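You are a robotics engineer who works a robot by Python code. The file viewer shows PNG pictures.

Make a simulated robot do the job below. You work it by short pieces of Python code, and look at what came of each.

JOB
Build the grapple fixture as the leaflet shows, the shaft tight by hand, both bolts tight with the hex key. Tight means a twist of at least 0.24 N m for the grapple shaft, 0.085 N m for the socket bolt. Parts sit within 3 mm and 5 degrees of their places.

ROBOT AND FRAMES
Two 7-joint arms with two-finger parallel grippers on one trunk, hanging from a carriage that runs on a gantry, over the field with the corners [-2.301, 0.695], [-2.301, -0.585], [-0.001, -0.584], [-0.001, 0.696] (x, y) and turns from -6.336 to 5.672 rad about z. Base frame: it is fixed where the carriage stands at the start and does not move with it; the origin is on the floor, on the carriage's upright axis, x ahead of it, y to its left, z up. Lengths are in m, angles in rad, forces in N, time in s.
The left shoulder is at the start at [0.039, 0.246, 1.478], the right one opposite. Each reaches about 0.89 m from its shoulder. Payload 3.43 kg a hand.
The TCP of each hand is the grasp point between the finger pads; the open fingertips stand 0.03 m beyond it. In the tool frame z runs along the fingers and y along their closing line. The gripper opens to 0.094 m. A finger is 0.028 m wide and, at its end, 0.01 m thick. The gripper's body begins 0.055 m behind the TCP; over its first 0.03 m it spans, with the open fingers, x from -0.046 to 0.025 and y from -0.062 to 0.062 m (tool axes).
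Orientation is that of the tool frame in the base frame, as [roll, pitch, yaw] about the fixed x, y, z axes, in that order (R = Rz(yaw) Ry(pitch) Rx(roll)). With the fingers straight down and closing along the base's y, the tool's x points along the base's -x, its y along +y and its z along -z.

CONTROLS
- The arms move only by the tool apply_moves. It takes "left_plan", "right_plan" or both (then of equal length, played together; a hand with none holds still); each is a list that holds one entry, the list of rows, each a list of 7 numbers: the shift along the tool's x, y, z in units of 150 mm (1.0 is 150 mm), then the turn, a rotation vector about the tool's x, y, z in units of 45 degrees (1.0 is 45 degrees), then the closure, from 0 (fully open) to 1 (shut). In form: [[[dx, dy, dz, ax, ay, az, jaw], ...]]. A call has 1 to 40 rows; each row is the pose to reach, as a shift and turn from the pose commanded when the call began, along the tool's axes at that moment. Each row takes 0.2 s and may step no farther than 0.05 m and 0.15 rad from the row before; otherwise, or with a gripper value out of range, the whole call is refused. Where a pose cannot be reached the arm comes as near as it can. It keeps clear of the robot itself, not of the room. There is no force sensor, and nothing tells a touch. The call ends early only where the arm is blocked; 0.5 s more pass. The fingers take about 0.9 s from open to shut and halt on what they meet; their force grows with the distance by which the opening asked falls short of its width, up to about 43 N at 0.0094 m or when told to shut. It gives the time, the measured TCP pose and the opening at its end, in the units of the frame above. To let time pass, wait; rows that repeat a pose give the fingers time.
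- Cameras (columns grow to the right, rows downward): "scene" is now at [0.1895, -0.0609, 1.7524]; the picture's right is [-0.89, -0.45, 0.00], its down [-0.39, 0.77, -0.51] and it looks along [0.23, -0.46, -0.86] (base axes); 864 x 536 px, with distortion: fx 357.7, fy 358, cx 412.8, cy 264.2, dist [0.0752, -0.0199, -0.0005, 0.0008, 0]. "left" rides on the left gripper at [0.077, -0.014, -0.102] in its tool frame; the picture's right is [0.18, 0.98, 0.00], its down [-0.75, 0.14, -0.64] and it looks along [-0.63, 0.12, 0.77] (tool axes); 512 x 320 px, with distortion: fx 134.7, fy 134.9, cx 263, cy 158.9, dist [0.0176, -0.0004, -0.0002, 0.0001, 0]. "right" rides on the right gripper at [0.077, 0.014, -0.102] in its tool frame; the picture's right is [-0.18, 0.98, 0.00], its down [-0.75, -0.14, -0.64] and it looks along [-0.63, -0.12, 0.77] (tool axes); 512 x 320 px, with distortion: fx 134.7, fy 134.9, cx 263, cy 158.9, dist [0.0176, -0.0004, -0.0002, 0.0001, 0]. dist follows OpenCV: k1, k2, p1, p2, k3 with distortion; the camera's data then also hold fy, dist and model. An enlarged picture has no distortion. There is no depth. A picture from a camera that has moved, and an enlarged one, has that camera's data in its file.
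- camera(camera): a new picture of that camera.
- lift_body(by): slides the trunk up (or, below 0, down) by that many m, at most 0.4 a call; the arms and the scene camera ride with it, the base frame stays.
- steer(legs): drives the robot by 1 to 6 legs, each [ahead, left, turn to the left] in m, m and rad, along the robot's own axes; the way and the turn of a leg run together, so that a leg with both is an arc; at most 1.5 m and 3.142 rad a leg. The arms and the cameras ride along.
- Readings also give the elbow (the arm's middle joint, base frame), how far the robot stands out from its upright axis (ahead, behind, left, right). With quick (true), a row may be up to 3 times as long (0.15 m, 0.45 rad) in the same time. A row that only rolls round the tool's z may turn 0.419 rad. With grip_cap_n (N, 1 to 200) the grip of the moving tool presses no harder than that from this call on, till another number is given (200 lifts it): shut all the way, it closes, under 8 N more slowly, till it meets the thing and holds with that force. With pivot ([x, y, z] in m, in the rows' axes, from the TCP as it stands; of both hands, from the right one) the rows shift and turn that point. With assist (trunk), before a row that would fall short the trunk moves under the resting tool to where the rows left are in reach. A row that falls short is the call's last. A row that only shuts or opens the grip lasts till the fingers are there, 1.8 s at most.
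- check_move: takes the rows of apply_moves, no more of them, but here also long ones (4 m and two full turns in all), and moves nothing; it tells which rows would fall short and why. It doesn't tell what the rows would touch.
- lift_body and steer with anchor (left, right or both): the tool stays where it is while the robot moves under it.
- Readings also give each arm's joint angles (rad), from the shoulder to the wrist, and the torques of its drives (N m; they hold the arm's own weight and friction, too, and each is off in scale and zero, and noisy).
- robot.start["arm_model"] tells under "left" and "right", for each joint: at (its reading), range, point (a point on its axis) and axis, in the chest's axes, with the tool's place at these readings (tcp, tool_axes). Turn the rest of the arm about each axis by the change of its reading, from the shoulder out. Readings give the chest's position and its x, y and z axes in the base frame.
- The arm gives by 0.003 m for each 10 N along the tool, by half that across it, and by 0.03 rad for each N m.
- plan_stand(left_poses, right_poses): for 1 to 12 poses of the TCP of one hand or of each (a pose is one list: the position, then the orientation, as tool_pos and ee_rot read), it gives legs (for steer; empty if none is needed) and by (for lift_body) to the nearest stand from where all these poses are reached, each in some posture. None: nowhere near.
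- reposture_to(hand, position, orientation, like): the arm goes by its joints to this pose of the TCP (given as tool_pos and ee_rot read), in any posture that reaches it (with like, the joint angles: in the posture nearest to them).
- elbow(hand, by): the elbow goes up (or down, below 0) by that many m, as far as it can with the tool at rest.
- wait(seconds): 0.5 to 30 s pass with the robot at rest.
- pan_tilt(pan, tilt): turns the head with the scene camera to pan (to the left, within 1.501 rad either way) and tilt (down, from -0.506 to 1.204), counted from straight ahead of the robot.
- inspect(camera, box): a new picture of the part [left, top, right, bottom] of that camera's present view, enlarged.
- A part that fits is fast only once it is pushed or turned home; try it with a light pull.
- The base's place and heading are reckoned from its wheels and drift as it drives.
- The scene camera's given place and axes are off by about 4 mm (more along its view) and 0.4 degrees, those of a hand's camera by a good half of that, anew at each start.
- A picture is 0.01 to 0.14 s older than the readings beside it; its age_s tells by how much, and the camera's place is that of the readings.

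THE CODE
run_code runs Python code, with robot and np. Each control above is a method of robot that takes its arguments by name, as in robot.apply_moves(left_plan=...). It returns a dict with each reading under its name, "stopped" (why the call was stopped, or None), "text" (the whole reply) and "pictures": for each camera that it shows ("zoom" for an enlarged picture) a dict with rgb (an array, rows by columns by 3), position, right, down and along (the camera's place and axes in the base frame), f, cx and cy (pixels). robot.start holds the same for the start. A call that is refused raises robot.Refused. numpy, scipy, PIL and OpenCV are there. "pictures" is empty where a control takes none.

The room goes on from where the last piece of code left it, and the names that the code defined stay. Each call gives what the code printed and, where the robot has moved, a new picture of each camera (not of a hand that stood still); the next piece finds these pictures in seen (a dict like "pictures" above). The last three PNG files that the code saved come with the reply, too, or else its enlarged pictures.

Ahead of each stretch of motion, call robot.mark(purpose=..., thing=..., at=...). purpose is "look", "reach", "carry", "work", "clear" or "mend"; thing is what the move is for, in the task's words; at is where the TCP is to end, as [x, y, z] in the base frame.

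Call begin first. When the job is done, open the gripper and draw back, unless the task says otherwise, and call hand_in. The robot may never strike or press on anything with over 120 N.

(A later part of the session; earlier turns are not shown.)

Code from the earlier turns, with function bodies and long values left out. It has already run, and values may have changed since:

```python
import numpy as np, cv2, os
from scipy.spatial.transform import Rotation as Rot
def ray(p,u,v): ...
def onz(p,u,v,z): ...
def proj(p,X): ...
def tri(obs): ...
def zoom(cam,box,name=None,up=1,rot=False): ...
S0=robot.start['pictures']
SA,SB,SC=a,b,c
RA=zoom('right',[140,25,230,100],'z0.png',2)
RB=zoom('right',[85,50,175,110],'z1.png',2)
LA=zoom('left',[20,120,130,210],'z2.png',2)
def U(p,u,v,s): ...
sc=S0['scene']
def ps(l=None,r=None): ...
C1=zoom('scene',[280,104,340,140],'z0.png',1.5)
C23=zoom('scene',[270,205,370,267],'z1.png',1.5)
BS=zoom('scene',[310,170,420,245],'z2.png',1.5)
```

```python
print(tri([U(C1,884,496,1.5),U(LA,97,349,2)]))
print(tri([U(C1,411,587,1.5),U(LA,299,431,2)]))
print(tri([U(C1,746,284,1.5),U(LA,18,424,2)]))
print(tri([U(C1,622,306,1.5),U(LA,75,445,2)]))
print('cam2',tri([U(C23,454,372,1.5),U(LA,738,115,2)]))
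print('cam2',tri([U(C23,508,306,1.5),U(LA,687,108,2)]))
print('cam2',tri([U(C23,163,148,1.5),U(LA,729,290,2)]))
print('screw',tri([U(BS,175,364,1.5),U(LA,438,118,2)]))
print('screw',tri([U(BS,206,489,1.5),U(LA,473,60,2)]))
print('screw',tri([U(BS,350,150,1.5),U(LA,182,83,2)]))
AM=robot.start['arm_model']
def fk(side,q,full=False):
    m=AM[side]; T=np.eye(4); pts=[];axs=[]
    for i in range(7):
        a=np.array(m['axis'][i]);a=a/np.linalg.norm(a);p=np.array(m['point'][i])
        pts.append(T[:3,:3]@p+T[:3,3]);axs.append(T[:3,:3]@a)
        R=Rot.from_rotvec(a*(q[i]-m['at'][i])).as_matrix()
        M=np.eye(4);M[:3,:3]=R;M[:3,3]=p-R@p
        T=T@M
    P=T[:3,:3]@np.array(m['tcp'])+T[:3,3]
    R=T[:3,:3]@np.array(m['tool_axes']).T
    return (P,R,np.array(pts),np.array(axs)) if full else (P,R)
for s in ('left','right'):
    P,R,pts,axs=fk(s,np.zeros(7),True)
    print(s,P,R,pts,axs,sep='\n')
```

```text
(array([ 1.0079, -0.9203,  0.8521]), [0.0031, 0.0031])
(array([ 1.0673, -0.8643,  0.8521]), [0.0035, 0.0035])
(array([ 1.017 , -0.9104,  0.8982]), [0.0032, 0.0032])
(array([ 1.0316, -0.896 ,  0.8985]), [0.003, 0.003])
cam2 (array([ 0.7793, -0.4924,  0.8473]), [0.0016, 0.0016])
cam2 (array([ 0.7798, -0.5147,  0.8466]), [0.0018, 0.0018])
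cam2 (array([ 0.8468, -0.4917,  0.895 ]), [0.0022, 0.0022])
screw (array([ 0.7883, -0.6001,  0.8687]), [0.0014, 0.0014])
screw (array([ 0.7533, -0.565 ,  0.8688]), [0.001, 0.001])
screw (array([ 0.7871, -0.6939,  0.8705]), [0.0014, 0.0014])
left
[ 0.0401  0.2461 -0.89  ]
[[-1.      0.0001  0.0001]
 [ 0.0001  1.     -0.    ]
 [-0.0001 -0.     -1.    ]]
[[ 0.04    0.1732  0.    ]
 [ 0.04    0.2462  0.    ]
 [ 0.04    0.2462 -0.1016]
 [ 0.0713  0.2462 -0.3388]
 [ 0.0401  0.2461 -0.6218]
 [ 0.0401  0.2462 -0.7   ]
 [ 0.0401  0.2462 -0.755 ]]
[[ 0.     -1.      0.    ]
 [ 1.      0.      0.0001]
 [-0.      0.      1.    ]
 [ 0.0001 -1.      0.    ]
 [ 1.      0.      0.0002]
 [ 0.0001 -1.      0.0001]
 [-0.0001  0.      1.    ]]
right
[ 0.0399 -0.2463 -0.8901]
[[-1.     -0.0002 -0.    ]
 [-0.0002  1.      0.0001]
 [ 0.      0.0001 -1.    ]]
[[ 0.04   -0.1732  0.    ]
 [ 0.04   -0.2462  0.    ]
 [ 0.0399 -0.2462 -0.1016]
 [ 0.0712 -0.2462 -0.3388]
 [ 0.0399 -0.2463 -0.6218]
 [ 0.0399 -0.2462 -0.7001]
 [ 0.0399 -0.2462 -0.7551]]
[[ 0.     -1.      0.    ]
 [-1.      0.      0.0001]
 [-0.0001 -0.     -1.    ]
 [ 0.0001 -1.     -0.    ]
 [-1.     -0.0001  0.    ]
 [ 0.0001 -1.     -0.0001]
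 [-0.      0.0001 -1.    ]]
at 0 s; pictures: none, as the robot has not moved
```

```python
def P(p,u,v,s,z): return onz(*U(p,u,v,s),z)
def height(p,s,base,top_uv):
    # point above 'base' (xy) seen at top_uv
    o,d=ray(*U(p,*top_uv,s)); t=np.dot(np.array(base[:2])-o[:2],d[:2])/np.dot(d[:2],d[:2]); X=o+t*d
    return X
zt=0.85
# cam1 profile
t0=P(C1,884,496,1.5,zt); e0=P(C1,411,587,1.5,zt); ax=(e0-t0)/np.linalg.norm(e0-t0); n=np.array([-ax[1],ax[0],0])
print(t0,e0,np.linalg.norm(e0-t0),np.degrees(np.arctan2(ax[1],ax[0])))
for nm,uv in dict(toeTop=(871,449),step=(799,462),top1=(746,284),top2=(622,306),low=(385,511)).items():
    o,d=ray(*U(C1,*uv,1.5)); t=np.dot(t0-o,n)/np.dot(d,n); X=o+t*d
    print(nm,np.dot(X-t0,ax),X[2]-zt)
print('width',np.linalg.norm(P(C1,746,284,1.5,zt+.047)-P(C1,728,203,1.5,zt+.047)),np.linalg.norm(P(C23,454,372,1.5,zt)-P(C23,508,306,1.5,zt)))
scr=[(175,364),(206,489),(320,579),(654,563),(775,461),(817,333),(660,135),(506,111),(350,150)]
Q=np.array([P(BS,u,v,1.5,0.871) for u,v in scr]); c=Q.mean(0); print(c,np.linalg.norm(Q-c,axis=1),np.degrees(np.arctan2(Q[:,1]-c[1],Q[:,0]-c[0])))
print('stud top',height(BS,1.5,c,(476,261)),'hub top',height(BS,1.5,c,(492,334)))
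print('cam2',P(C23,454,372,1.5,zt),P(C23,508,306,1.5,zt),P(C23,180,246,1.5,zt))
print('cam3',P(C23,925,799,1.5,zt),P(C23,1013,759,1.5,zt),P(C23,766,467,1.5,zt+.047),P(C23,856,426,1.5,zt+.047))
print('collar',P(SC,811,548,1.5,.866),P(SC,1052,512,1.5,.866),P(SC,928,526,1.5,.866))
# leaflet
LZ=zoom('scene',[330,50,490,190]); RZ=zoom('right',[0,130,200,280])
H,W=RZ['rgb'].shape[:2]
def RR(u,v): return (RZ,W-1-u,H-1-v)
print('TL',tri([(LZ,276,46),RR(248,24)]))
print('BL',onz(LZ,187,404,.85))
print('BR',onz(*RR(174,288),.85), 'foot',onz(*RR(297,295),.85),onz(LZ,690,523,.85))
```

```text
[ 1.006 -0.922  0.85 ] [ 1.0651 -0.8662  0.85  ] 0.08124210423388754 43.394331815813985
toeTop 0.00013173941852998212 0.00964945896655156
step 0.01247772622243781 0.009801354729588985
top1 0.013283075033678943 0.045376277856975955
top2 0.0339611341487776 0.04561632384100067
low 0.08144782234404728 0.015590051670366312
width 0.0217484090303256 0.02178092001531207
[ 0.7035 -0.6461  0.871 ] [0.0944 0.095  0.095  0.0947 0.0944 0.0946 0.0951 0.0951 0.0943] [  30.2285   60.214    89.9716  149.8748 -179.905  -149.6871  -89.9811
  -60.0465  -30.0313]
stud top [ 0.7037 -0.646   0.9092] hub top [ 0.7038 -0.6459  0.8776]
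cam2 [ 0.7756 -0.4911  0.85  ] [ 0.7754 -0.5129  0.85  ] [ 0.8565 -0.4922  0.85  ]
cam3 [ 0.6125 -0.4416  0.85  ] [ 0.6004 -0.4594  0.85  ] [ 0.6681 -0.4785  0.897 ] [ 0.6563 -0.4968  0.897 ]
collar [ 0.9052 -0.6638  0.866 ] [ 0.8618 -0.6983  0.866 ] [ 0.885  -0.6817  0.866 ]
TL (array([ 0.7914, -0.9611,  1.1209]), [0.0061, 0.0061])
BL [ 0.837  -0.8367  0.85  ]
BR [ 0.4403 -0.7206  0.85  ] foot [ 0.3917 -0.9082  0.85  ] [ 0.3796 -0.9063  0.85  ]
at 0 s; pictures: 041_zoom.png, 042_zoom.png
```

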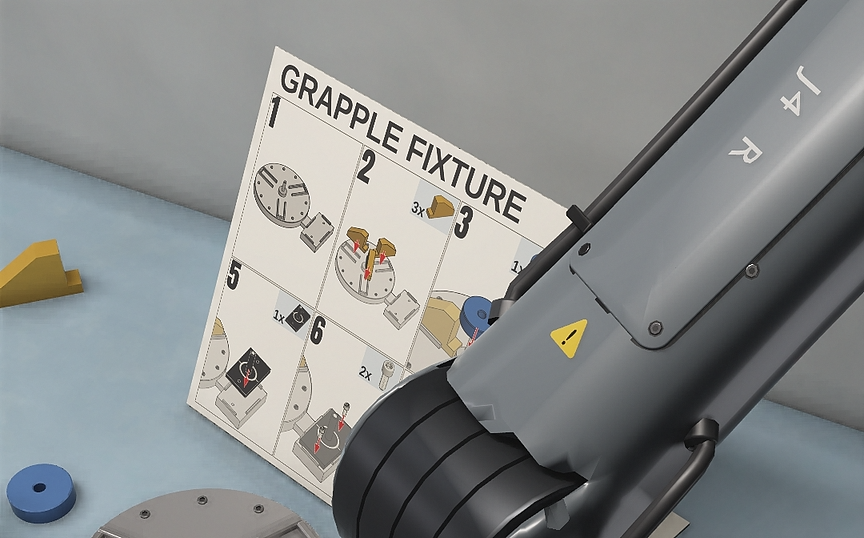

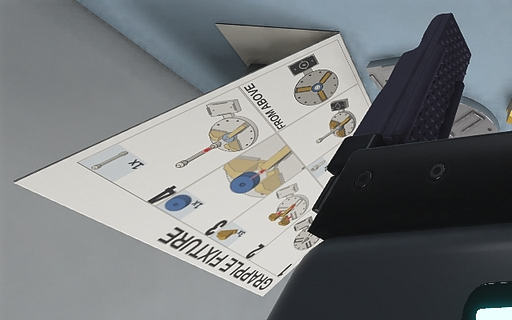

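```python
def rpy(e): return Rot.from_euler('xyz',e).as_matrix()
def eul(R): return Rot.from_matrix(R).as_euler('xyz')
def pose(r,h): return np.array(r[h+'_tool_pos']),rpy(r[h+'_ee_rot'])
def row(P0,R0,P1,R1,j):
    return [float(x) for x in (R0.T@(np.array(P1)-P0)/0.15)]+[float(x) for x in Rot.from_matrix(R0.T@R1).as_rotvec()/(np.pi/4)]+[float(j)]
def Rz(a): return Rot.from_euler('z',a,degrees=True).as_matrix()
def Ry(a): return Rot.from_euler('y',a,degrees=True).as_matrix()
def Rx(a): return Rot.from_euler('x',a,degrees=True).as_matrix()
def tool(xaz,tilt=0):
    # tool x (camera side) at azimuth xaz; tilt>0: fingers point toward the +x (camera) side, camera goes up
    R=Rz(xaz)@np.diag([1,-1,-1.]); return R@Ry(tilt)
print(tool(180),tool(0,60))
last=robot.start
P0,R0=pose(last,'left')
for z in (1.0,1.1,1.2,1.25,1.3,1.35):
    Rt=tool(-90,90)
    rows=[row(P0,R0,[0.3,0.25,1.0],tool(-135,30),0),row(P0,R0,[0.0,0.0,1.0],Rt,0),row(P0,R0,[0.0,0.0,z],Rt,0)]
    x=robot.check_move(left_plan=[rows]); print(z,x['text'])
```

```text
[[-1.  0.  0.]
 [ 0.  1.  0.]
 [ 0.  0. -1.]] [[ 0.5    0.     0.866]
 [ 0.    -1.     0.   ]
 [ 0.866  0.    -0.5  ]]
1.0 left hand would fall short: row 1, 2, 3 (row 1: joint 6 at its end (1 is at the shoulder); short by 0.369 m and 0.89 rad; another posture of the arm reaches the last pose; with assist the robot looks for a place from which the rows are in reach)
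1.1 left hand would fall short: row 1, 2, 3 (row 1: joint 6 at its end (1 is at the shoulder); short by 0.369 m and 0.89 rad; another posture of the arm reaches the last pose; with assist the robot looks for a place from which the rows are in reach)
1.2 left hand would fall short: row 1, 2, 3 (row 1: joint 6 at its end (1 is at the shoulder); short by 0.369 m and 0.89 rad; another posture of the arm reaches the last pose; with assist the robot looks for a place from which the rows are in reach)
1.25 left hand would fall short: row 1, 2, 3 (row 1: joint 6 at its end (1 is at the shoulder); short by 0.369 m and 0.89 rad; the last pose is in reach with the trunk moved by 0.05 m; with assist the robot looks for a place from which the rows are in reach)
1.3 left hand would fall short: row 1, 2, 3 (row 1: joint 6 at its end (1 is at the shoulder); short by 0.369 m and 0.89 rad; the last pose is in reach with the trunk moved by 0.1 m; with assist the robot looks for a place from which the rows are in reach)
1.35 left hand would fall short: row 1, 2, 3 (row 1: joint 6 at its end (1 is at the shoulder); short by 0.369 m and 0.89 rad; no clear posture reaches the last pose from here; with assist the robot looks for a place from which the rows are in reach)
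at 0 s; pictures: scene
```

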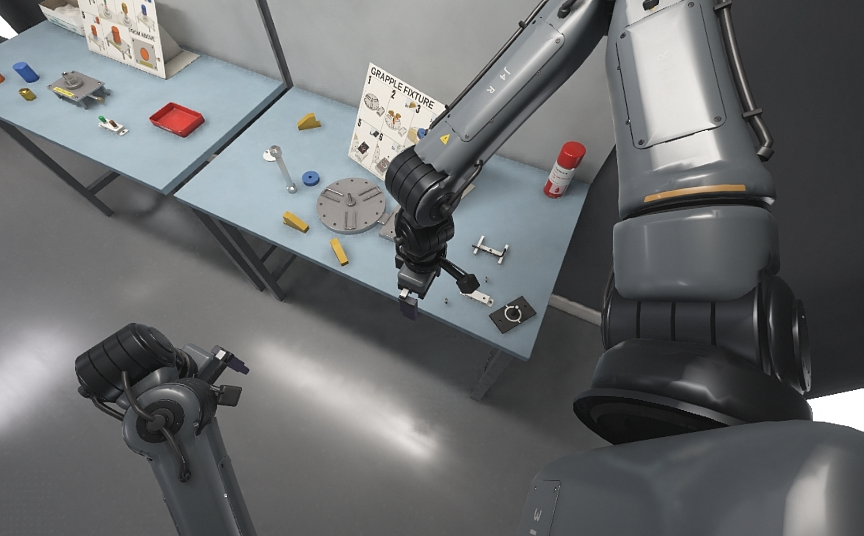

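```python
for (x_,y_) in ((0,0),(0.0,0.1),(0.08,0.0)):
  for z in (1.22,1.26,1.30,1.34,1.38):
    out=[]
    for xa in (-90,-135):
        Rt=tool(xa,90)@Rz(180)
        rows=[row(P0,R0,[x_,y_,z],Rt,0)]
        x=robot.check_move(left_plan=[rows]); t=x['text']; out.append(t[t.find('rad;')+4:t.find('; with assist')])
    print(x_,y_,z,out)
G=zoom('scene',[370,200,500,330],'z0.png',1.5)
G2=zoom('scene',[70,310,270,480],'z1.png',1.5)
```

```text
0 0 1.22 [' the last pose is in reach with the trunk moved by 0.05 m', ' another posture of the arm reaches the last pose']
0 0 1.26 [' the last pose is in reach with the trunk moved by 0.05 m', ' the last pose is in reach with the trunk moved by 0.05 m']
0 0 1.3 [' the last pose is in reach with the trunk moved by 0.1 m', ' the last pose is in reach with the trunk moved by 0.05 m']
0 0 1.34 [' no clear posture reaches the last pose from here', ' the last pose is in reach with the trunk moved by 0.1 m']
0 0 1.38 [' no clear posture reaches the last pose from here', ' no clear posture reaches the last pose from here']
0.0 0.1 1.22 [' the last pose is in reach with the trunk moved by 0.05 m', ' another posture of the arm reaches the last pose']
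0.0 0.1 1.26 [' the last pose is in reach with the trunk moved by 0.1 m', ' the last pose is in reach with the trunk moved by 0.05 m']
0.0 0.1 1.3 [' the last pose is in reach with the trunk moved by 0.1 m', ' the last pose is in reach with the trunk moved by 0.1 m']
0.0 0.1 1.34 [' the last pose is in reach with the trunk moved by -0.45 m', ' no clear posture reaches the last pose from here']
0.0 0.1 1.38 [' the last pose is in reach with the trunk moved by -0.4 m', ' no clear posture reaches the last pose from here']
0.08 0.0 1.22 [' the last pose is in reach with the trunk moved by 0.05 m', ' another posture of the arm reaches the last pose']
0.08 0.0 1.26 [' the last pose is in reach with the trunk moved by 0.05 m', ' another posture of the arm reaches the last pose']
0.08 0.0 1.3 [' the last pose is in reach with the trunk moved by 0.1 m', ' the last pose is in reach with the trunk moved by 0.05 m']
0.08 0.0 1.34 [' no clear posture reaches the last pose from here', ' the last pose is in reach with the trunk moved by 0.05 m']
0.08 0.0 1.38 [' no clear posture reaches the last pose from here', ' the last pose is in reach with the trunk moved by 0.1 m']
at 0 s; pictures: scene, z0.png, z1.png
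```

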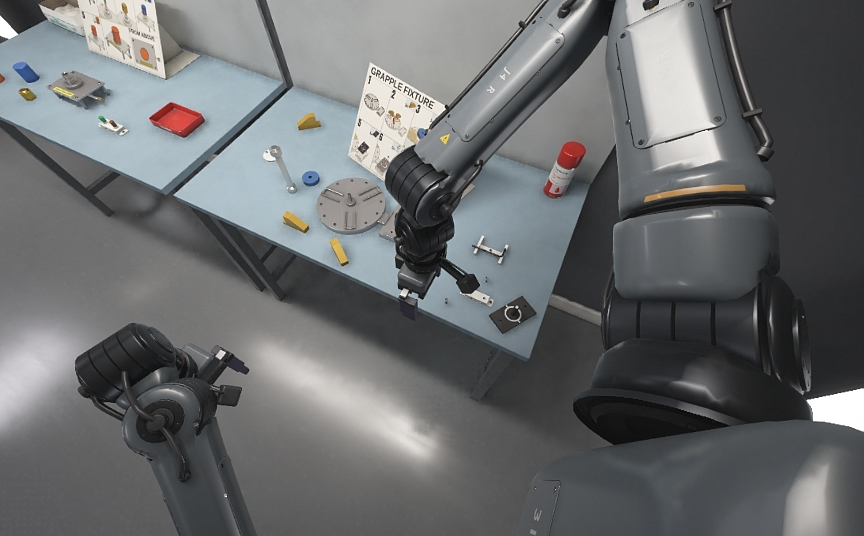

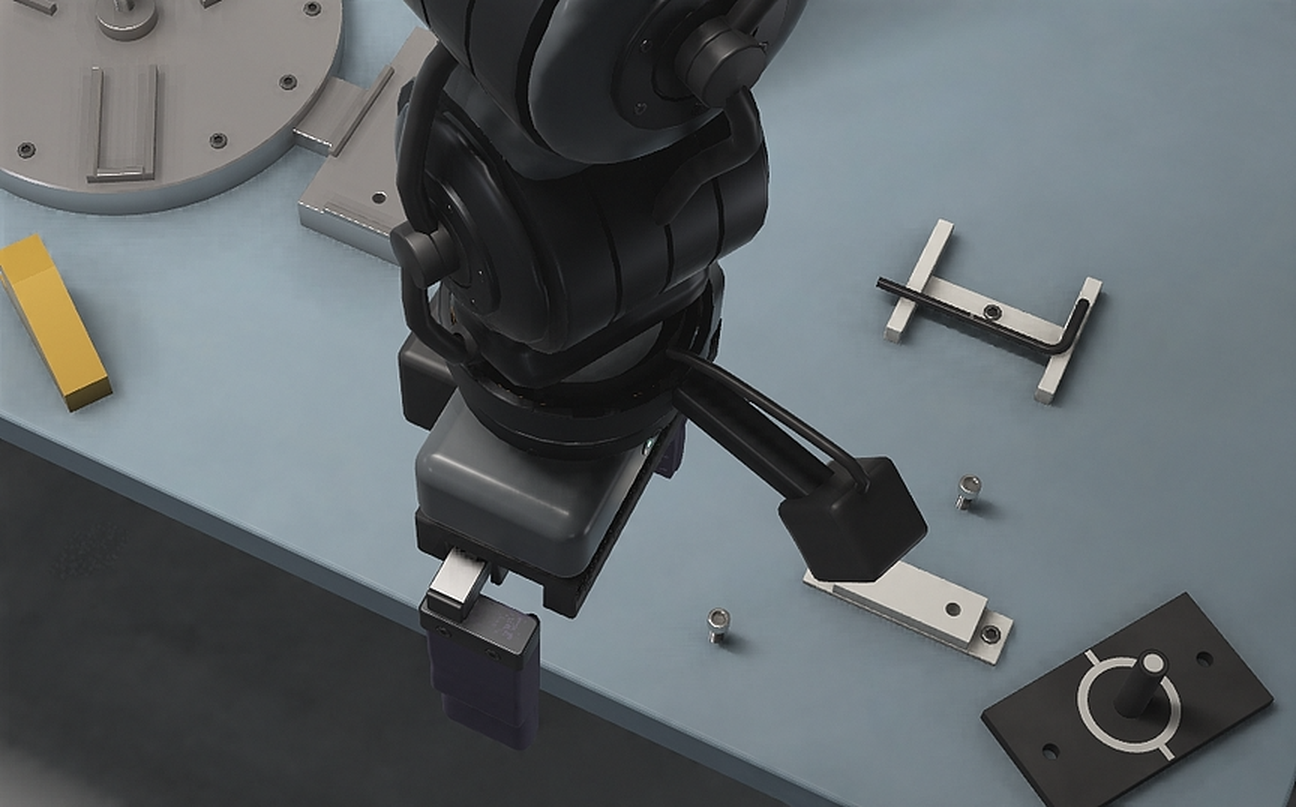

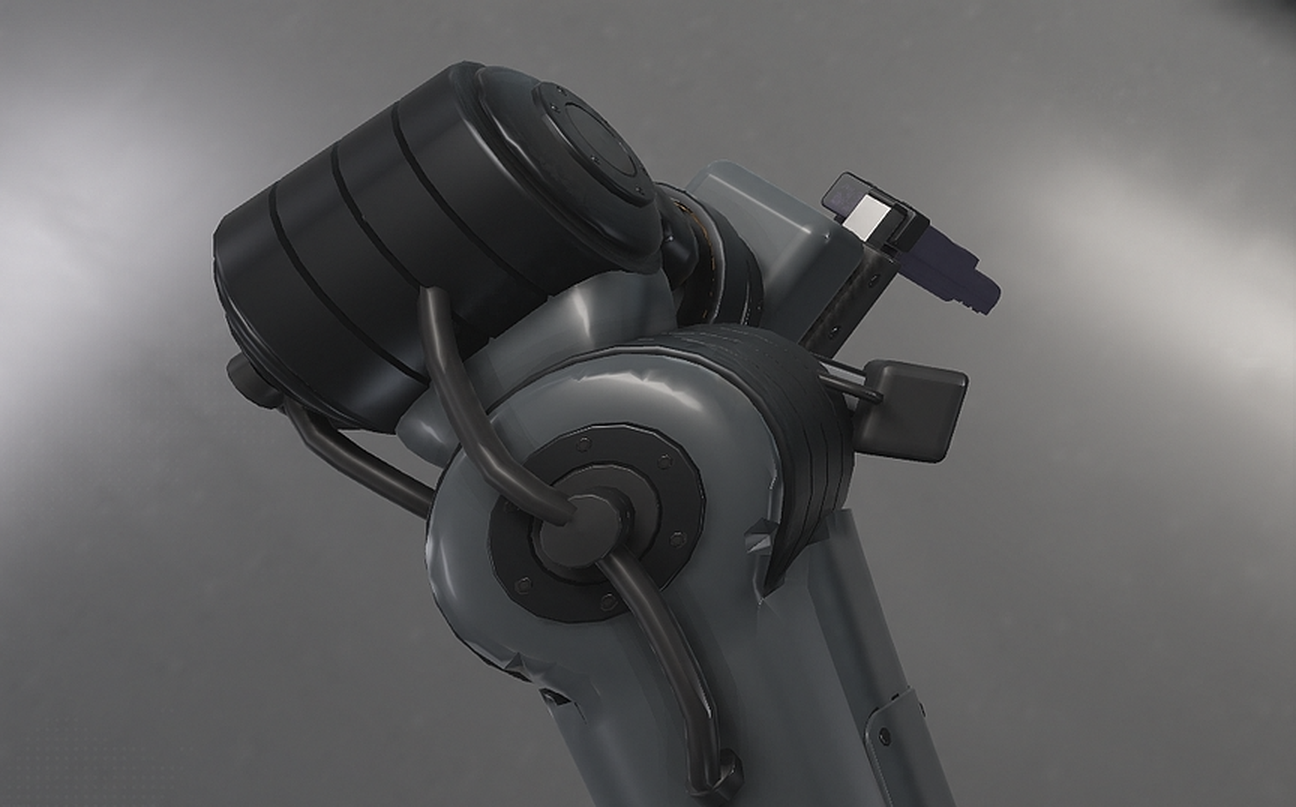

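```python
from scipy.optimize import least_squares
def ik(side,Pw,Rw,stand,q0=None,elb=None,w=0.02,n=12,seed=0):
    # stand=(x,y,z,heading deg); elb: wished direction of the elbow off the shoulder-wrist line (world)
    C=np.array(stand[:3]);Rc=Rz(stand[3]); Pc=Rc.T@(np.array(Pw)-C); Rr=Rc.T@Rw
    lo,hi=np.array(AM[side]['range']).T; rng=np.random.default_rng(seed); res=[]
    def f(q):
        P_,R_,pts,_=fk(side,q,True)
        e=[(P_-Pc)*10,Rot.from_matrix(R_@Rr.T).as_rotvec()*2]
        if elb is not None:
            a=pts[5]-pts[1];a/=np.linalg.norm(a);d=pts[3]-pts[1];d-=a*(d@a);d/=np.linalg.norm(d)
            t=Rc.T@np.array(elb,float);t-=a*(t@a);t/=np.linalg.norm(t);e.append(w*(d-t))
        elif q0 is not None: e.append(0.002*(q-q0))
        return np.concatenate(e)
    for i in range(1 if q0 is not None else n):
        x0=np.clip(q0,lo+.021,hi-.021) if q0 is not None else rng.uniform(lo+.1,hi-.1)
        s=least_squares(f,x0,bounds=(lo+.02,hi-.02),max_nfev=80); res.append((s.cost,s.x))
    res.sort(key=lambda t:t[0]); q=res[0][1]; P_,R_,pts,_=fk(side,q,True)
    return q,np.linalg.norm(P_-Pc),np.linalg.norm(Rot.from_matrix(R_@Rr.T).as_rotvec()),pts@Rc.T+C
st=(-0.002,-0.583,1.15,-93)
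tests={'cam3':([0.652,-0.481,0.895],tool(146)),'A':([0.68,-0.605,0.915],tool(120)),'cam2':([0.825,-0.502,0.895],tool(0)),'C':([0.68,-0.687,0.915],tool(60)),
'cam1':([1.043-0.008,-0.902+0.009,0.881],tool(-46.6,62)),'cam1b':([1.043-0.008,-0.902+0.009,0.881],tool(-46.6,66)),'down':([0.87,-0.765,0.881],tool(-30,62)),'regrasp':([0.86,-0.775,0.895],tool(55)),'B':([0.75,-0.646,0.915],tool(0)),
'collar':([0.886,-0.682,0.885],tool(-111)),'shaft':([0.915,-0.615,1.03],tool(-111)),'shaftup':([0.915,-0.615,1.09],tool(-111)),'shaft on':([0.7035,-0.646,1.08],tool(0))}
for k,(p_,R_) in tests.items():
    q,e1,e2,pts=ik('left',p_,R_,st,elb=[0,0.4,1],n=6)
    print(k,q.round(2),round(e1,4),round(e2,3),'elbow',pts[3].round(2),'wrist',pts[5].round(3))
```

```text
cam3 [ 1.78  1.17  1.47  1.56  1.45  0.28 -2.98] 0.0415 0.361 elbow [ 0.56 -0.75  1.17] wrist [ 0.72  -0.517  1.072]
A [ 1.97  0.97  1.49  1.39  1.45  0.53 -2.98] 0.0544 0.466 elbow [ 0.53 -0.8   1.22] wrist [ 0.769 -0.662  1.093]
cam2 [ 0.62  2.22 -1.98  1.24 -0.41  0.83 -0.51] 0.0 0.0 elbow [ 0.53 -0.54  1.29] wrist [ 0.825 -0.502  1.085]
C [ 0.37  2.45 -1.44  1.94 -0.52  0.49  0.95] 0.0 0.0 elbow [ 0.49 -0.56  1.38] wrist [ 0.68  -0.687  1.105]
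cam1 [ 0.3   1.35 -0.81  0.18 -0.    0.5  -1.31] 0.0089 0.024 elbow [ 0.56 -0.7   1.06] wrist [ 0.908 -0.772  0.971]
cam1b [ 0.22  1.32 -0.59  0.18 -0.    0.49 -1.44] 0.0079 0.02 elbow [ 0.56 -0.7   1.06] wrist [ 0.905 -0.768  0.96 ]
down [ 0.54  2.09 -1.85  1.65  0.4  -0.47 -0.77] 0.0 0.0 elbow [ 0.56 -0.57  1.27] wrist [ 0.725 -0.681  0.97 ]
regrasp [-1.13  1.88 -1.37  0.5   1.38  0.61  2.36] 0.0001 0.001 elbow [ 0.57 -0.72  1.18] wrist [ 0.86  -0.775  1.085]
B [ 0.46  2.35 -1.55  1.67 -0.59  0.61 -0.3 ] 0.0 0.0 elbow [ 0.51 -0.55  1.34] wrist [ 0.75  -0.646  1.105]
collar [-0.3   1.66 -1.93  0.34  1.28  0.88 -0.73] 0.0 0.0 elbow [ 0.58 -0.64  1.15] wrist [ 0.886 -0.682  1.075]
shaft [ 0.36  1.94 -2.07  0.47  0.75  1.41 -1.32] 0.0 0.0 elbow [ 0.57 -0.61  1.24] wrist [ 0.915 -0.615  1.22 ]
shaftup [ 0.3   2.01 -1.93  0.45  0.56  1.54 -1.47] 0.0 0.0 elbow [ 0.56 -0.61  1.26] wrist [ 0.915 -0.615  1.28 ]
shaft on [2.95 0.4  1.39 1.81 0.44 0.92 0.24] 0.0 0.0 elbow [ 0.4  -0.7   1.45] wrist [ 0.703 -0.646  1.27 ]
at 0 s; pictures: none, as the robot has not moved
```

```python
import time
def scan(side,p_,R_,st,q0,sw=(-60,-40,-20,0,20,40,60)):
    C=np.array(st[:3]);sh=C+Rz(st[3])@np.array([0.04,0.2462 if side=='left' else -0.2462,0])
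    wr=np.array(p_)-0.19*R_[:,2];a=wr-sh;a/=np.linalg.norm(a);up=np.array([0,0,1.])-a*a[2];up/=np.linalg.norm(up);lf=np.cross(up,a)
    m=AM[side];old=m['range'][6];m['range'][6]=[-9,9];out=[]
    for s in sw:
        q,e1,e2,pts=ik(side,p_,R_,st,q0=np.array(q0,float),elb=up*np.cos(np.radians(s))+lf*np.sin(np.radians(s)),w=0.05)
        q[6]=(q[6]+np.pi)%(2*np.pi)-np.pi
        out.append((s,q,e1,e2,pts))
    m['range'][6]=old
    return out
for cz in (1.30,):
  st=(-0.002,-0.583,cz,-93)
  for k in ('cam3','A','cam2','C'):
    print(cz,k)
    for s,q,e1,e2,pts in scan('left',*tests[k],st,[0.4,2.2,-1.6,1.6,-0.4,0.6,0]):
        print('  ',s,q.round(2),round(e1,4),round(e2,3),pts[3].round(2))
b=P(G,1131,703,1.5,0.855); print(b,height(G,1.5,b,(1153,663)))
```

```text
1.3 cam3
   -60 [-1.13  1.83 -1.42  1.71  0.98  0.03  2.72] 0.0 0.0 [ 0.57 -0.71  1.32]
   -40 [-0.5   1.84 -1.86  1.74  0.78  0.12  2.61] 0.0 0.0 [ 0.57 -0.68  1.36]
   -20 [ 0.24  1.99 -2.26  1.77  0.4   0.22  2.41] 0.0 0.0 [ 0.56 -0.61  1.41]
   0 [ 0.67  2.19 -2.34  1.78  0.    0.26  2.19] 0.0 0.0 [ 0.54 -0.52  1.43]
   20 [ 0.99  2.38 -2.29  1.77 -0.4   0.22  1.97] 0.0 0.0 [ 0.5  -0.45  1.41]
   40 [ 1.27  2.55 -2.18  1.74 -0.77  0.12  1.77] 0.0 0.0 [ 0.47 -0.39  1.36]
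   60 [ 1.28  2.55 -2.18  1.74 -0.77  0.12  1.77] 0.0 0.0 [ 0.47 -0.39  1.36]
1.3 A
   -60 [-1.13  2.1  -1.31  1.75  0.9   0.1   2.49] 0.0 0.0 [ 0.54 -0.79  1.35]
   -40 [-0.97  2.09 -1.36  1.77  0.8   0.15  2.44] 0.0 0.0 [ 0.55 -0.77  1.37]
   -20 [-0.38  2.07 -1.6   1.8   0.41  0.25  2.24] 0.0 0.0 [ 0.55 -0.7   1.42]
   0 [ 0.21  2.11 -1.81  1.81  0.    0.28  2.02] 0.0 0.0 [ 0.55 -0.61  1.44]
   20 [ 0.71  2.2  -1.94  1.8  -0.41  0.25  1.81] 0.0 0.0 [ 0.54 -0.53  1.42]
   40 [ 1.14  2.3  -1.99  1.77 -0.8   0.15  1.61] 0.0 0.0 [ 0.52 -0.46  1.37]
   60 [ 1.5   2.4  -1.96  1.72 -1.13 -0.01  1.45] 0.0 0.0 [ 0.5  -0.42  1.3 ]
1.3 cam2
   -60 [ 0.87  1.89 -2.55  1.06  0.1   0.71 -0.14] 0.0004 0.002 [ 0.57 -0.57  1.34]
   -40 [ 0.88  1.89 -2.55  1.06  0.09  0.71 -0.15] 0.0003 0.001 [ 0.57 -0.57  1.34]
   -20 [ 0.88  1.89 -2.55  1.06  0.08  0.71 -0.16] 0.0002 0.001 [ 0.57 -0.57  1.34]
   0 [ 0.93  1.91 -2.53  1.06 -0.    0.71 -0.23] 0.0 0.0 [ 0.57 -0.56  1.34]
   20 [ 1.31  2.04 -2.39  0.97 -0.66  0.62 -0.76] 0.0 0.0 [ 0.56 -0.52  1.31]
   40 [ 1.71  2.12 -2.21  0.75 -1.15  0.32 -1.23] 0.0 0.0 [ 0.55 -0.5   1.26]
   60 [ 2.04  2.16 -1.87  0.51 -1.39 -0.21 -1.58] 0.0 0.0 [ 0.55 -0.51  1.22]
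1.3 C
   -60 [-1.13  2.25 -1.19  1.76  0.81  0.14  1.59] 0.0 0.0 [ 0.51 -0.83  1.37]
   -40 [-1.11  2.24 -1.2   1.76  0.8   0.15  1.58] 0.0 0.0 [ 0.52 -0.82  1.37]
   -20 [-0.65  2.16 -1.28  1.8   0.41  0.25  1.38] 0.0 0.0 [ 0.53 -0.76  1.42]
   0 [-0.11  2.1  -1.44  1.81 -0.    0.29  1.16] 0.0 0.0 [ 0.55 -0.67  1.44]
   20 [ 0.47  2.09 -1.66  1.8  -0.41  0.25  0.95] 0.0 0.0 [ 0.55 -0.59  1.42]
   40 [ 1.02  2.13 -1.84  1.76 -0.8   0.15  0.75] 0.0 0.0 [ 0.55 -0.52  1.37]
   60 [ 1.49  2.22 -1.94  1.71 -1.13 -0.01  0.58] 0.0 0.0 [ 0.54 -0.47  1.3 ]
[ 0.1202 -0.5219  0.855 ] [ 0.1209 -0.522   0.8963]
at 0 s; pictures: none, as the robot has not moved
```

```python
st=(-0.002,-0.583,1.30,-93)
hov=np.array([0.81,-0.502,1.0]);Rh=tool(180)
sol=scan('left',hov,Rh,st,[0.9,2.0,-2.3,1.2,-0.4,0.6,2.5],sw=(0,10,20,30))
for s,q,e1,e2,pts in sol: print(s,q.round(2),e1,e2,pts[3])
qT=sol[2][1]; qS=np.array(last['left_joint angles']); C0=np.array(last['chest position'])
Pa,Ra=fk('left',qS);Pb,Rb=fk('left',qT); print(Pb+C0,eul(Rb))
for t in np.linspace(0,1,11):
    P_,R_,pts,_=fk('left',qS+t*(qT-qS),True); d=(Pb-Pa)/np.linalg.norm(Pb-Pa); e=P_-Pa; 
    print(round(t,1),(P_+C0).round(2),round(np.linalg.norm(e-d*(e@d)),3),R_[:,2].round(2),(pts[3]+C0).round(2))
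```

```text
0 [ 0.48  2.13 -2.13  1.31  0.    0.75  2.91] 2.5172027167143304e-16 6.435927047578482e-16 [ 0.5471 -0.5639  1.4318]
10 [ 0.67  2.18 -2.07  1.29 -0.33  0.73  2.68] 6.822377086909731e-14 2.1998589146150715e-13 [ 0.5406 -0.5325  1.4256]
20 [ 0.86  2.22 -2.01  1.25 -0.64  0.68  2.46] 2.255860601123744e-11 7.322834441702281e-11 [ 0.5363 -0.5046  1.4085]
30 [ 1.04  2.24 -1.95  1.18 -0.91  0.58  2.28] 1.0424405967430367e-13 3.73017273984667e-13 [ 0.5337 -0.4828  1.3844]
[-0.1247  0.8062  1.1774] [-3.1416 -0.     -1.5184]
0.0 [ 0.53 -0.02  1.15] 0.0 [ 0. -0. -1.] [0.24 0.15 1.22]
0.1 [0.6  0.07 1.11] 0.113 [ 0.29  0.21 -0.93] [0.25 0.23 1.21]
0.2 [0.64 0.16 1.08] 0.211 [ 0.5   0.33 -0.8 ] [0.25 0.31 1.22]
0.3 [0.66 0.26 1.05] 0.295 [ 0.63  0.37 -0.69] [0.24 0.39 1.24]
0.4 [0.65 0.38 1.02] 0.362 [ 0.68  0.35 -0.65] [0.22 0.46 1.28]
0.5 [0.6 0.5 1. ] 0.407 [ 0.64  0.33 -0.69] [0.18 0.51 1.33]
0.6 [0.51 0.63 0.99] 0.418 [ 0.53  0.32 -0.78] [0.14 0.56 1.38]
0.7 [0.37 0.74 1.  ] 0.383 [ 0.36  0.3  -0.88] [0.08 0.58 1.43]
0.8 [0.21 0.82 1.05] 0.295 [ 0.18  0.25 -0.95] [0.02 0.59 1.49]
0.9 [0.04 0.84 1.11] 0.161 [ 0.04  0.14 -0.99] [-0.04  0.57  1.54]
1.0 [-0.12  0.81  1.18] 0.0 [ 0. -0. -1.] [-0.11  0.53  1.59]
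at 0 s; pictures: none, as the robot has not moved
```

```python
from scipy.interpolate import PchipInterpolator, CubicSpline
from scipy.spatial.transform import Slerp
def path(Ps,Rs,js,v=0.04,w=0.13,ease=True):
    # smooth path through waypoints (first = now); returns lists of poses and jaws
    Ps=np.array(Ps,float);RR_=Rot.from_matrix(np.array(Rs));n=len(Ps)
    seg=[max(np.linalg.norm(Ps[i+1]-Ps[i])/v,(RR_[i].inv()*RR_[i+1]).magnitude()/w,0.3) for i in range(n-1)]
    s=np.r_[0,np.cumsum(seg)]
    f=PchipInterpolator(s,Ps) if n>2 else (lambda t:Ps[0]+np.outer(np.array(t)/s[-1],Ps[1]-Ps[0]))
    sl=Slerp(s,RR_)
    N=max(1,int(np.ceil(s[-1]))+(1 if ease and s[-1]>2 else 0))
    while True:
        wts=np.ones(N)
        if ease and N>3: wts[0]=0.6;wts[-1]=0.45;wts[-2]=0.85
        t=np.clip(np.cumsum(wts)/wts.sum()*s[-1],0,s[-1])
        PP=np.array(f(t));RM=sl(t)
        dP=np.linalg.norm(np.diff(np.vstack([Ps[0],PP]),axis=0),axis=1)
        A=Rot.concatenate([RR_[0:1],RM]); dR=(A[:-1].inv()*A[1:]).magnitude()
        if dP.max()<=min(0.049,v*1.22) and dR.max()<=0.146: break
        N+=1
    return PP,RM.as_matrix(),np.interp(t,s,js)
def mkrows(P0,R0,PP,RM,JJ):
    rows=[];prev=np.zeros(3)
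    for p_,R_,j in zip(PP,RM,JJ):
        rv=Rot.from_matrix(R0.T@R_).as_rotvec();a=np.linalg.norm(rv)
        if a>1e-6:
            alt=rv*(a-2*np.pi)/a
            if np.linalg.norm(alt-prev)<np.linalg.norm(rv-prev): rv=alt
        prev=rv
        rows.append([float(x) for x in R0.T@(p_-P0)/0.15]+[float(x) for x in rv/(np.pi/4)]+[float(np.clip(j,0,1))])
    return rows
JAW={'left':0.0,'right':0.0}
def jaw(gap): return float(np.clip(1-gap/0.094,0,1))
def plan(h,wps,v=0.04,w=0.13):
    P0,R0=pose(last,h);Ps=[P0];Rs=[R0];js=[JAW[h]]
    for wp in wps:
        Ps.append(np.array(wp[0],float) if wp[0] is not None else Ps[-1]);Rs.append(wp[1] if len(wp)>1 and wp[1] is not None else Rs[-1]);js.append(wp[2] if len(wp)>2 and wp[2] is not None else js[-1])
    return mkrows(P0,R0,*path(Ps,Rs,js,v,w))
def xaz(R): return np.degrees(np.arctan2(R[1,0],R[0,0]))
def show(h,r=None):
    r=r or last;P_,R_=pose(r,h)
    print(h,'P',P_,'xaz %.2f'%xaz(R_),'z',R_[:,2].round(4),'gap',r[h+'_finger_gap'],'| q',np.round(r[h+'_joint angles'],2),'elb',np.round(r[h+'_elbow'],2),'chest',r['chest position'],'t',r['time_s'],'stopped',r['stopped'])
def run(h,rows,**kw):
    global last
    last=robot.apply_moves(**{h+'_plan':[rows]},**kw);JAW[h]=rows[-1][6];show(h);return last
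def chk(h,rows):
    x=robot.check_move(**{h+'_plan':[rows]});print(len(rows),'rows:',x['text']);return x
def mv(h,wps,v=0.04,w=0.13,**kw): return run(h,plan(h,wps,v,w),**kw)
rows=plan('left',[([0.55,0.25,1.155],tool(205)),([0.44,0.56,1.165],tool(230)),([0.18,0.77,1.175],tool(255)),([-0.125,0.806,1.177],tool(273))],v=0.045)
x=chk('left',rows);print(x.keys())
```

```text
29 rows: left hand would fall short: row 2, 3, 4, 5, 6, 7, 8, 9, 10, 11, 12, 13, 14, 15, 16, 17, 18, 19, 20, 21, 22, 23, 24, 25, 26, 27, 28, 29 (row 2: joint 6 at its end (1 is at the shoulder); short by 0.034 m and 0.052 rad; another posture of the arm reaches the last pose; with assist the robot looks for a place from which the rows are in reach)
dict_keys(['stopped', 'text', 'left hand would fall short', 'pictures'])
at 0 s; pictures: scene
```

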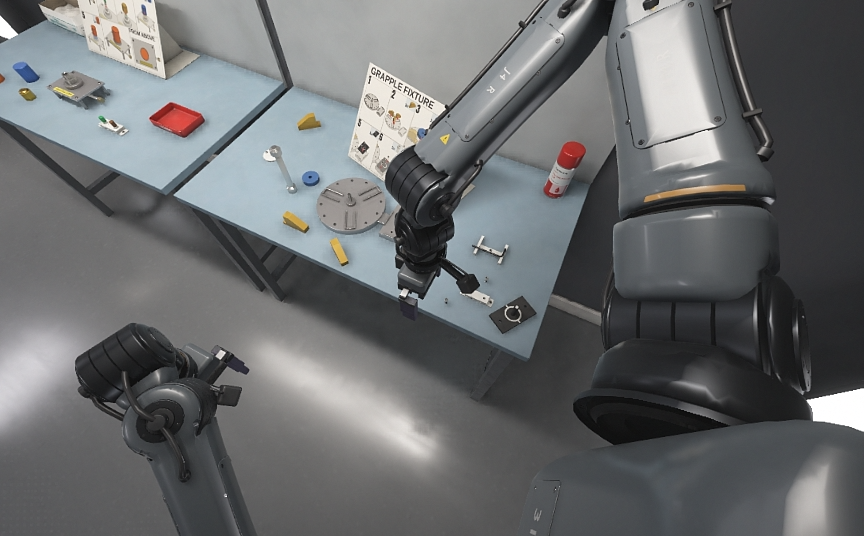

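```python
robot.mark(purpose='reach',thing='first cam',at=[0.81,-0.502,1.0])
try:
    last=robot.reposture_to(hand='left',position=[-0.125,0.806,1.177],orientation=[float(x) for x in eul(tool(273))],like=[float(x) for x in qT])
    print(last['text'])
except robot.Refused as e: print('refused',e)
```

```text
time_s: 7.2
left_tool_pos: [-0.1254, 0.8074, 1.1769]
left_ee_rot: [-3.139, -0.004, -1.517]
left_finger_gap: 0.0941
left_joint angles: [0.887, 2.22, -2.009, 1.236, -0.67, 0.67, 2.445]
left_joint torques: [-9.06, 14.56, 4.8, -4.65, -0.11, 0.1, -0.01]
left_elbow: [-0.1117, 0.5338, 1.5822]
right_tool_pos: [0.3156, -0.3398, 1.1519]
right_ee_rot: [-3.141, 0.001, 3.141]
right_finger_gap: 0.0939
right_joint angles: [-0.749, 2.155, 0.281, 2.353, -0.89, -0.054, 2.635]
right_joint torques: [12.06, 7.74, 5.55, 0.71, -0.12, 0.26, -0.01]
right_elbow: [0.192, -0.5218, 1.6017]
trunk travel left (down, up): [-0.631, 0.15]
robot x, y, heading: [-0.004, -0.0021, -0.006]
stands out: [0.377, 0.187, 0.861, 0.608]
chest position: [-0.0021, 0.0011, 1.4783]
chest axes: [[1.0, 0.0, 0.0], [0.0, 1.0, 0.0], [0.0, 0.0, 1.0]]
head pan, tilt: [-1.105, 1.033]
at 7 s; pictures: scene, left
```

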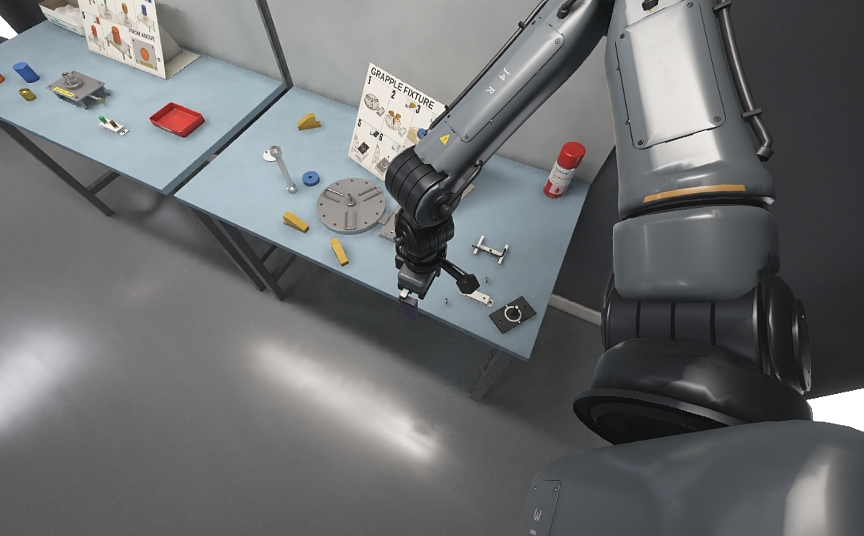

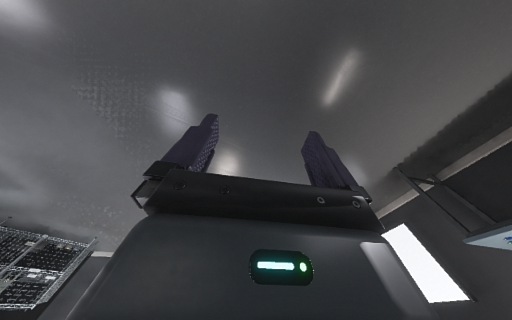

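```python
print(onz(seen['left'],470,238,0.85))
d=Rz(93)@np.array([-0.002,-0.582,0])
last=robot.steer(legs=[[0,0,float(np.radians(-93))],[float(d[0]),float(d[1]),0]])
print(last['text'])
```

```text
[-1.8534  1.4444  0.85  ]
time_s: 14.6
left_tool_pos: [0.8099, -0.4987, 1.1769]
left_ee_rot: [-3.138, -0.003, -3.136]
left_finger_gap: 0.0941
left_joint angles: [0.887, 2.22, -2.007, 1.237, -0.67, 0.67, 2.445]
left_joint torques: [-8.55, 13.83, 4.78, -4.9, 0.06, 0.04, -0.04]
left_elbow: [0.5342, -0.4968, 1.5847]
right_tool_pos: [-0.3574, -0.8792, 1.1532]
right_ee_rot: [-3.141, 0.0, 1.52]
right_finger_gap: 0.0939
right_joint angles: [-0.749, 2.155, 0.281, 2.353, -0.89, -0.054, 2.635]
right_joint torques: [12.04, 7.4, 6.02, 0.48, -0.02, 0.21, 0.0]
right_elbow: [-0.5339, -0.7507, 1.6008]
trunk travel left (down, up): [-0.632, 0.149]
robot x, y, heading: [-0.0048, -0.581, -1.621]
stands out: [0.377, 0.187, 0.861, 0.608]
chest position: [-0.0014, -0.5808, 1.4775]
chest axes: [[-0.0507, -0.9987, 0.0003], [0.9987, -0.0507, 0.0], [0.0, 0.0003, 1.0]]
head pan, tilt: [-1.105, 1.033]
at 15 s; pictures: scene, right, left
```

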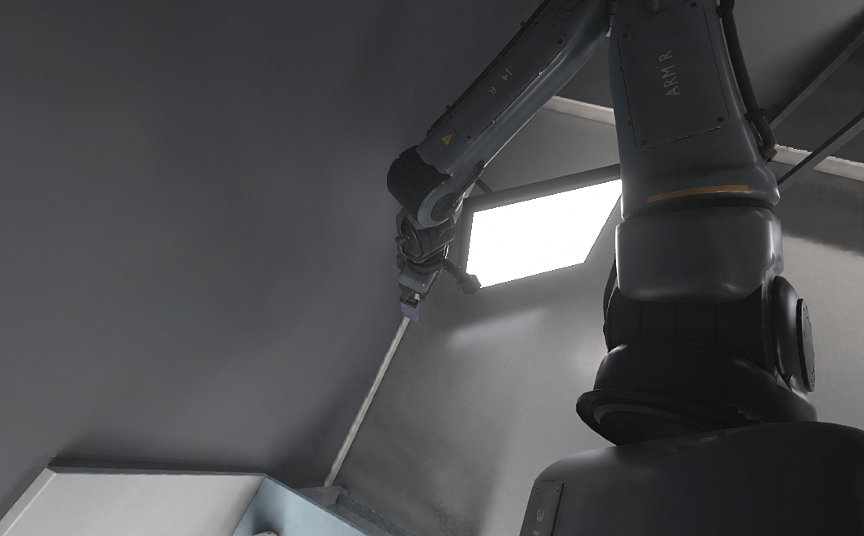

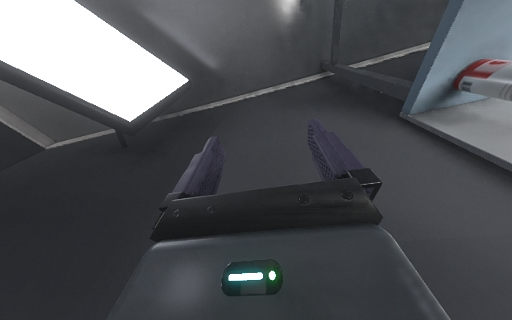

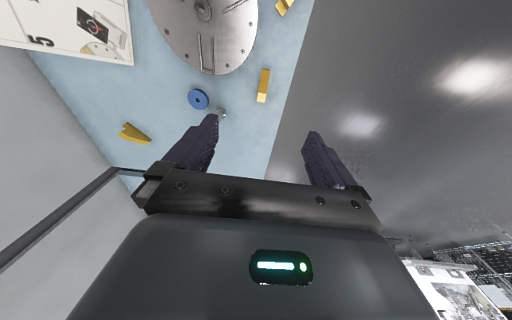

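```python
s_,r_=seen['scene'],seen['right']
for a_ in ((470,211),(465,290),(583,262)):
    for b_ in ((189,80),(130,122)):
        print(a_,b_,tri([(s_,*a_),(r_,*b_)]))
VIEWS={}
def hz(h,box,name=None,up=2,key=None):
    p=zoom(h,box,name,up); p['tool']=pose(last,h); p['hand']=h
    if key: VIEWS[key]=p
    return p
a=hz('left',[140,0,280,88],'z0.png',2.5,'L0base')
b=hz('left',[180,55,290,124],'z1.png',2.5,'L0cam2')
c=hz('left',[95,108,175,158],'z2.png',2.5,'L0cam1')
```

```text
(470, 211) (189, 80) (array([-0.111 , -0.7756,  1.7063]), [0.001, 0.001])
(470, 211) (130, 122) (array([-0.9073, -0.9113,  0.7459]), [0.0006, 0.0006])
(465, 290) (189, 80) (array([-0.3839, -0.8042,  1.1635]), [0.0047, 0.0047])
(465, 290) (130, 122) (array([-0.3267, -0.7974,  1.2673]), [0.0034, 0.0034])
(583, 262) (189, 80) (array([-0.0835, -0.7699,  1.7478]), [0.0068, 0.0068])
(583, 262) (130, 122) (array([-0.2242, -0.7369,  1.4478]), [0.0759, 0.0759])
at 15 s; pictures: z0.png, z1.png, z2.png
```

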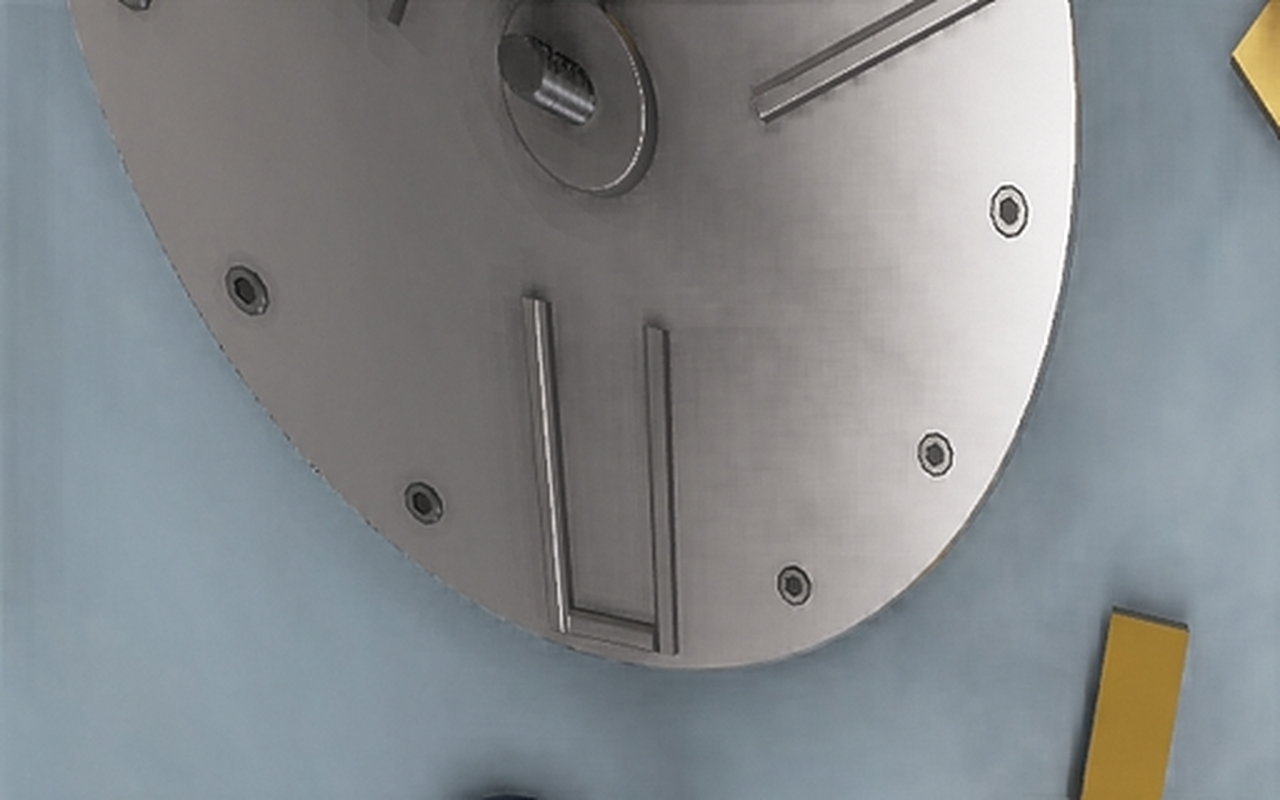

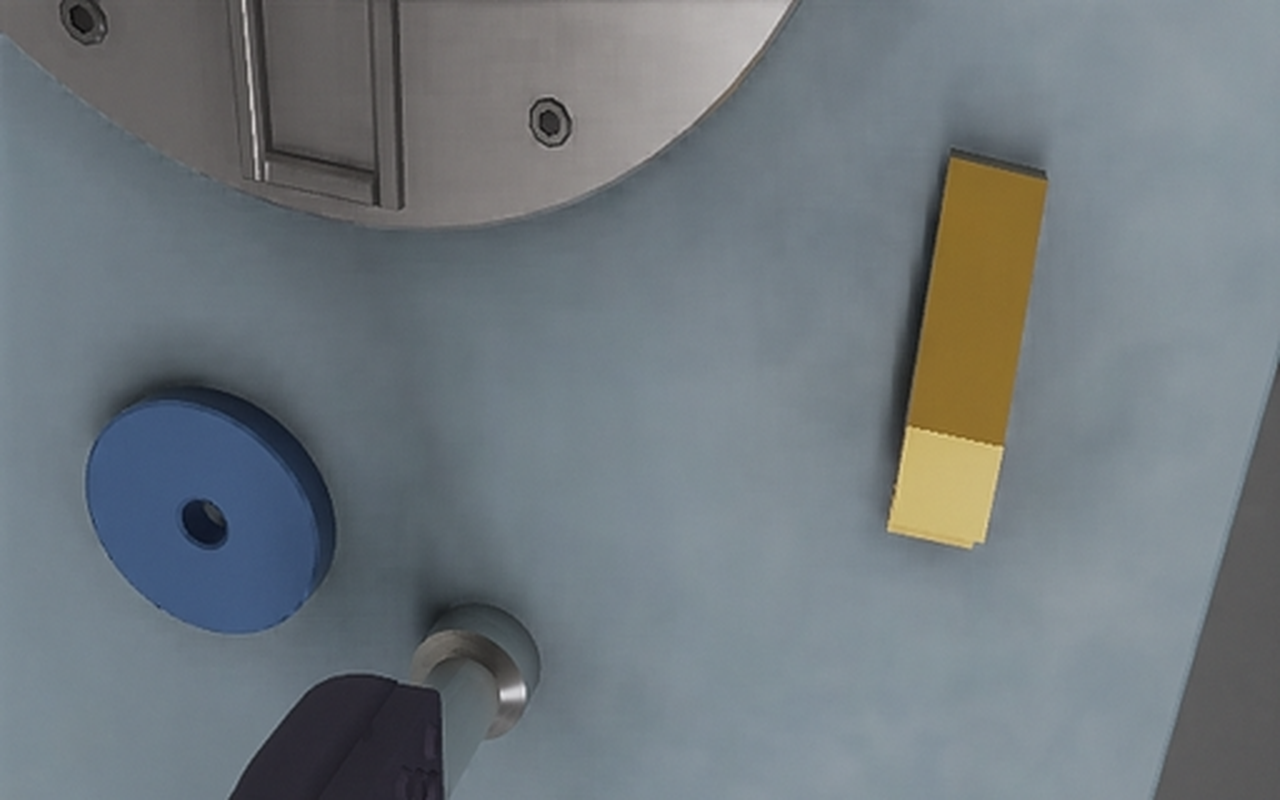

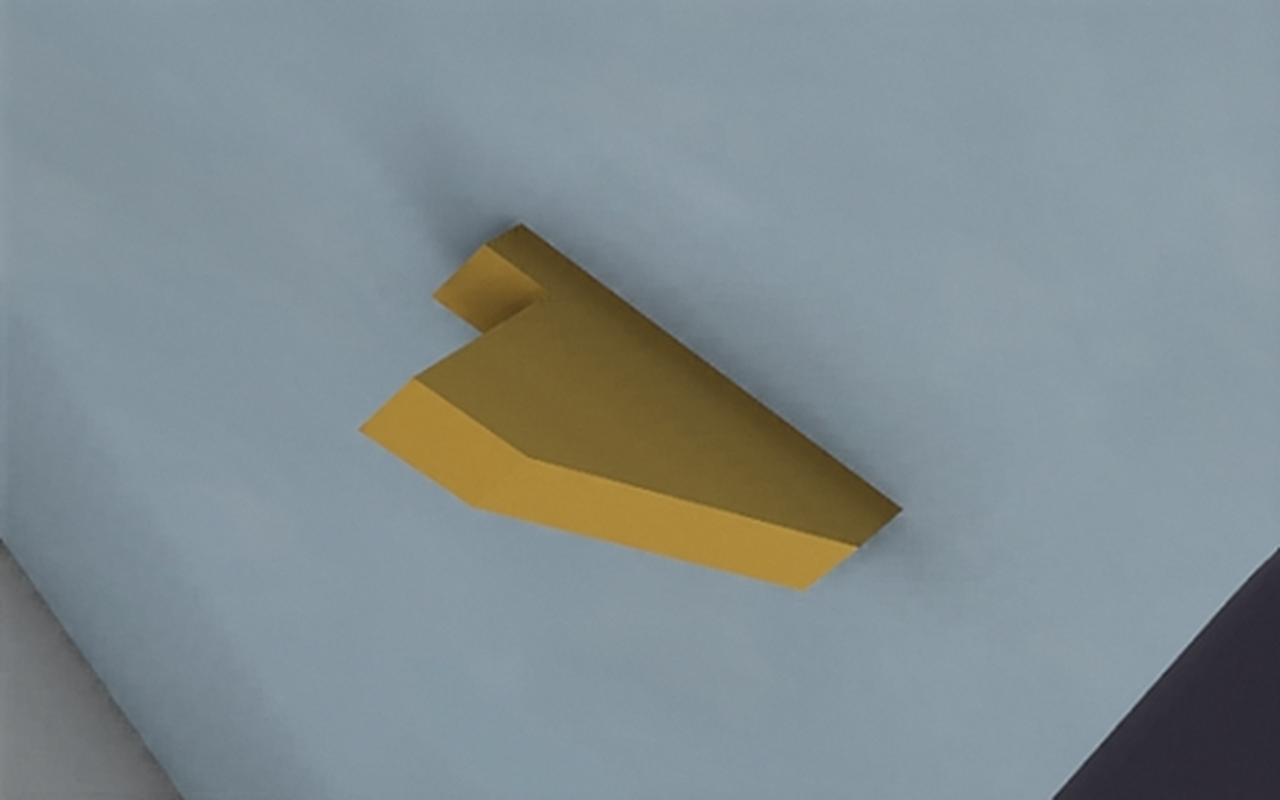

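```python
last=robot.lift_body(by=-0.177); show('left')
robot.mark(purpose='look',thing='grapple fixture base',at=[0.81,-0.5,1.0])
last=robot.pan_tilt(pan=1.5,tilt=0.85); show('left')
a=hz('left',[100,0,260,100],'z0.png',2.5,'L1base')
b=hz('left',[215,40,345,140],'z1.png',2.5,'L1cam2')
```

```text
left P [ 0.8105 -0.4976  1.0002] xaz -179.68 z [-0.003  -0.0036 -1.    ] gap 0.0941 | q [ 0.89  2.22 -2.01  1.24 -0.67  0.67  2.44] elb [ 0.54 -0.5   1.4 ] chest [-0.0019, -0.5818, 1.3025] t 17.5 stopped None
left P [ 0.8105 -0.4974  0.9998] xaz -179.68 z [-0.003  -0.0036 -1.    ] gap 0.0941 | q [ 0.89  2.22 -2.01  1.24 -0.67  0.67  2.44] elb [ 0.54 -0.5   1.4 ] chest [-0.002, -0.5818, 1.3025] t 20.2 stopped None
at 20 s; pictures: scene, right, left, z0.png, z1.png
```

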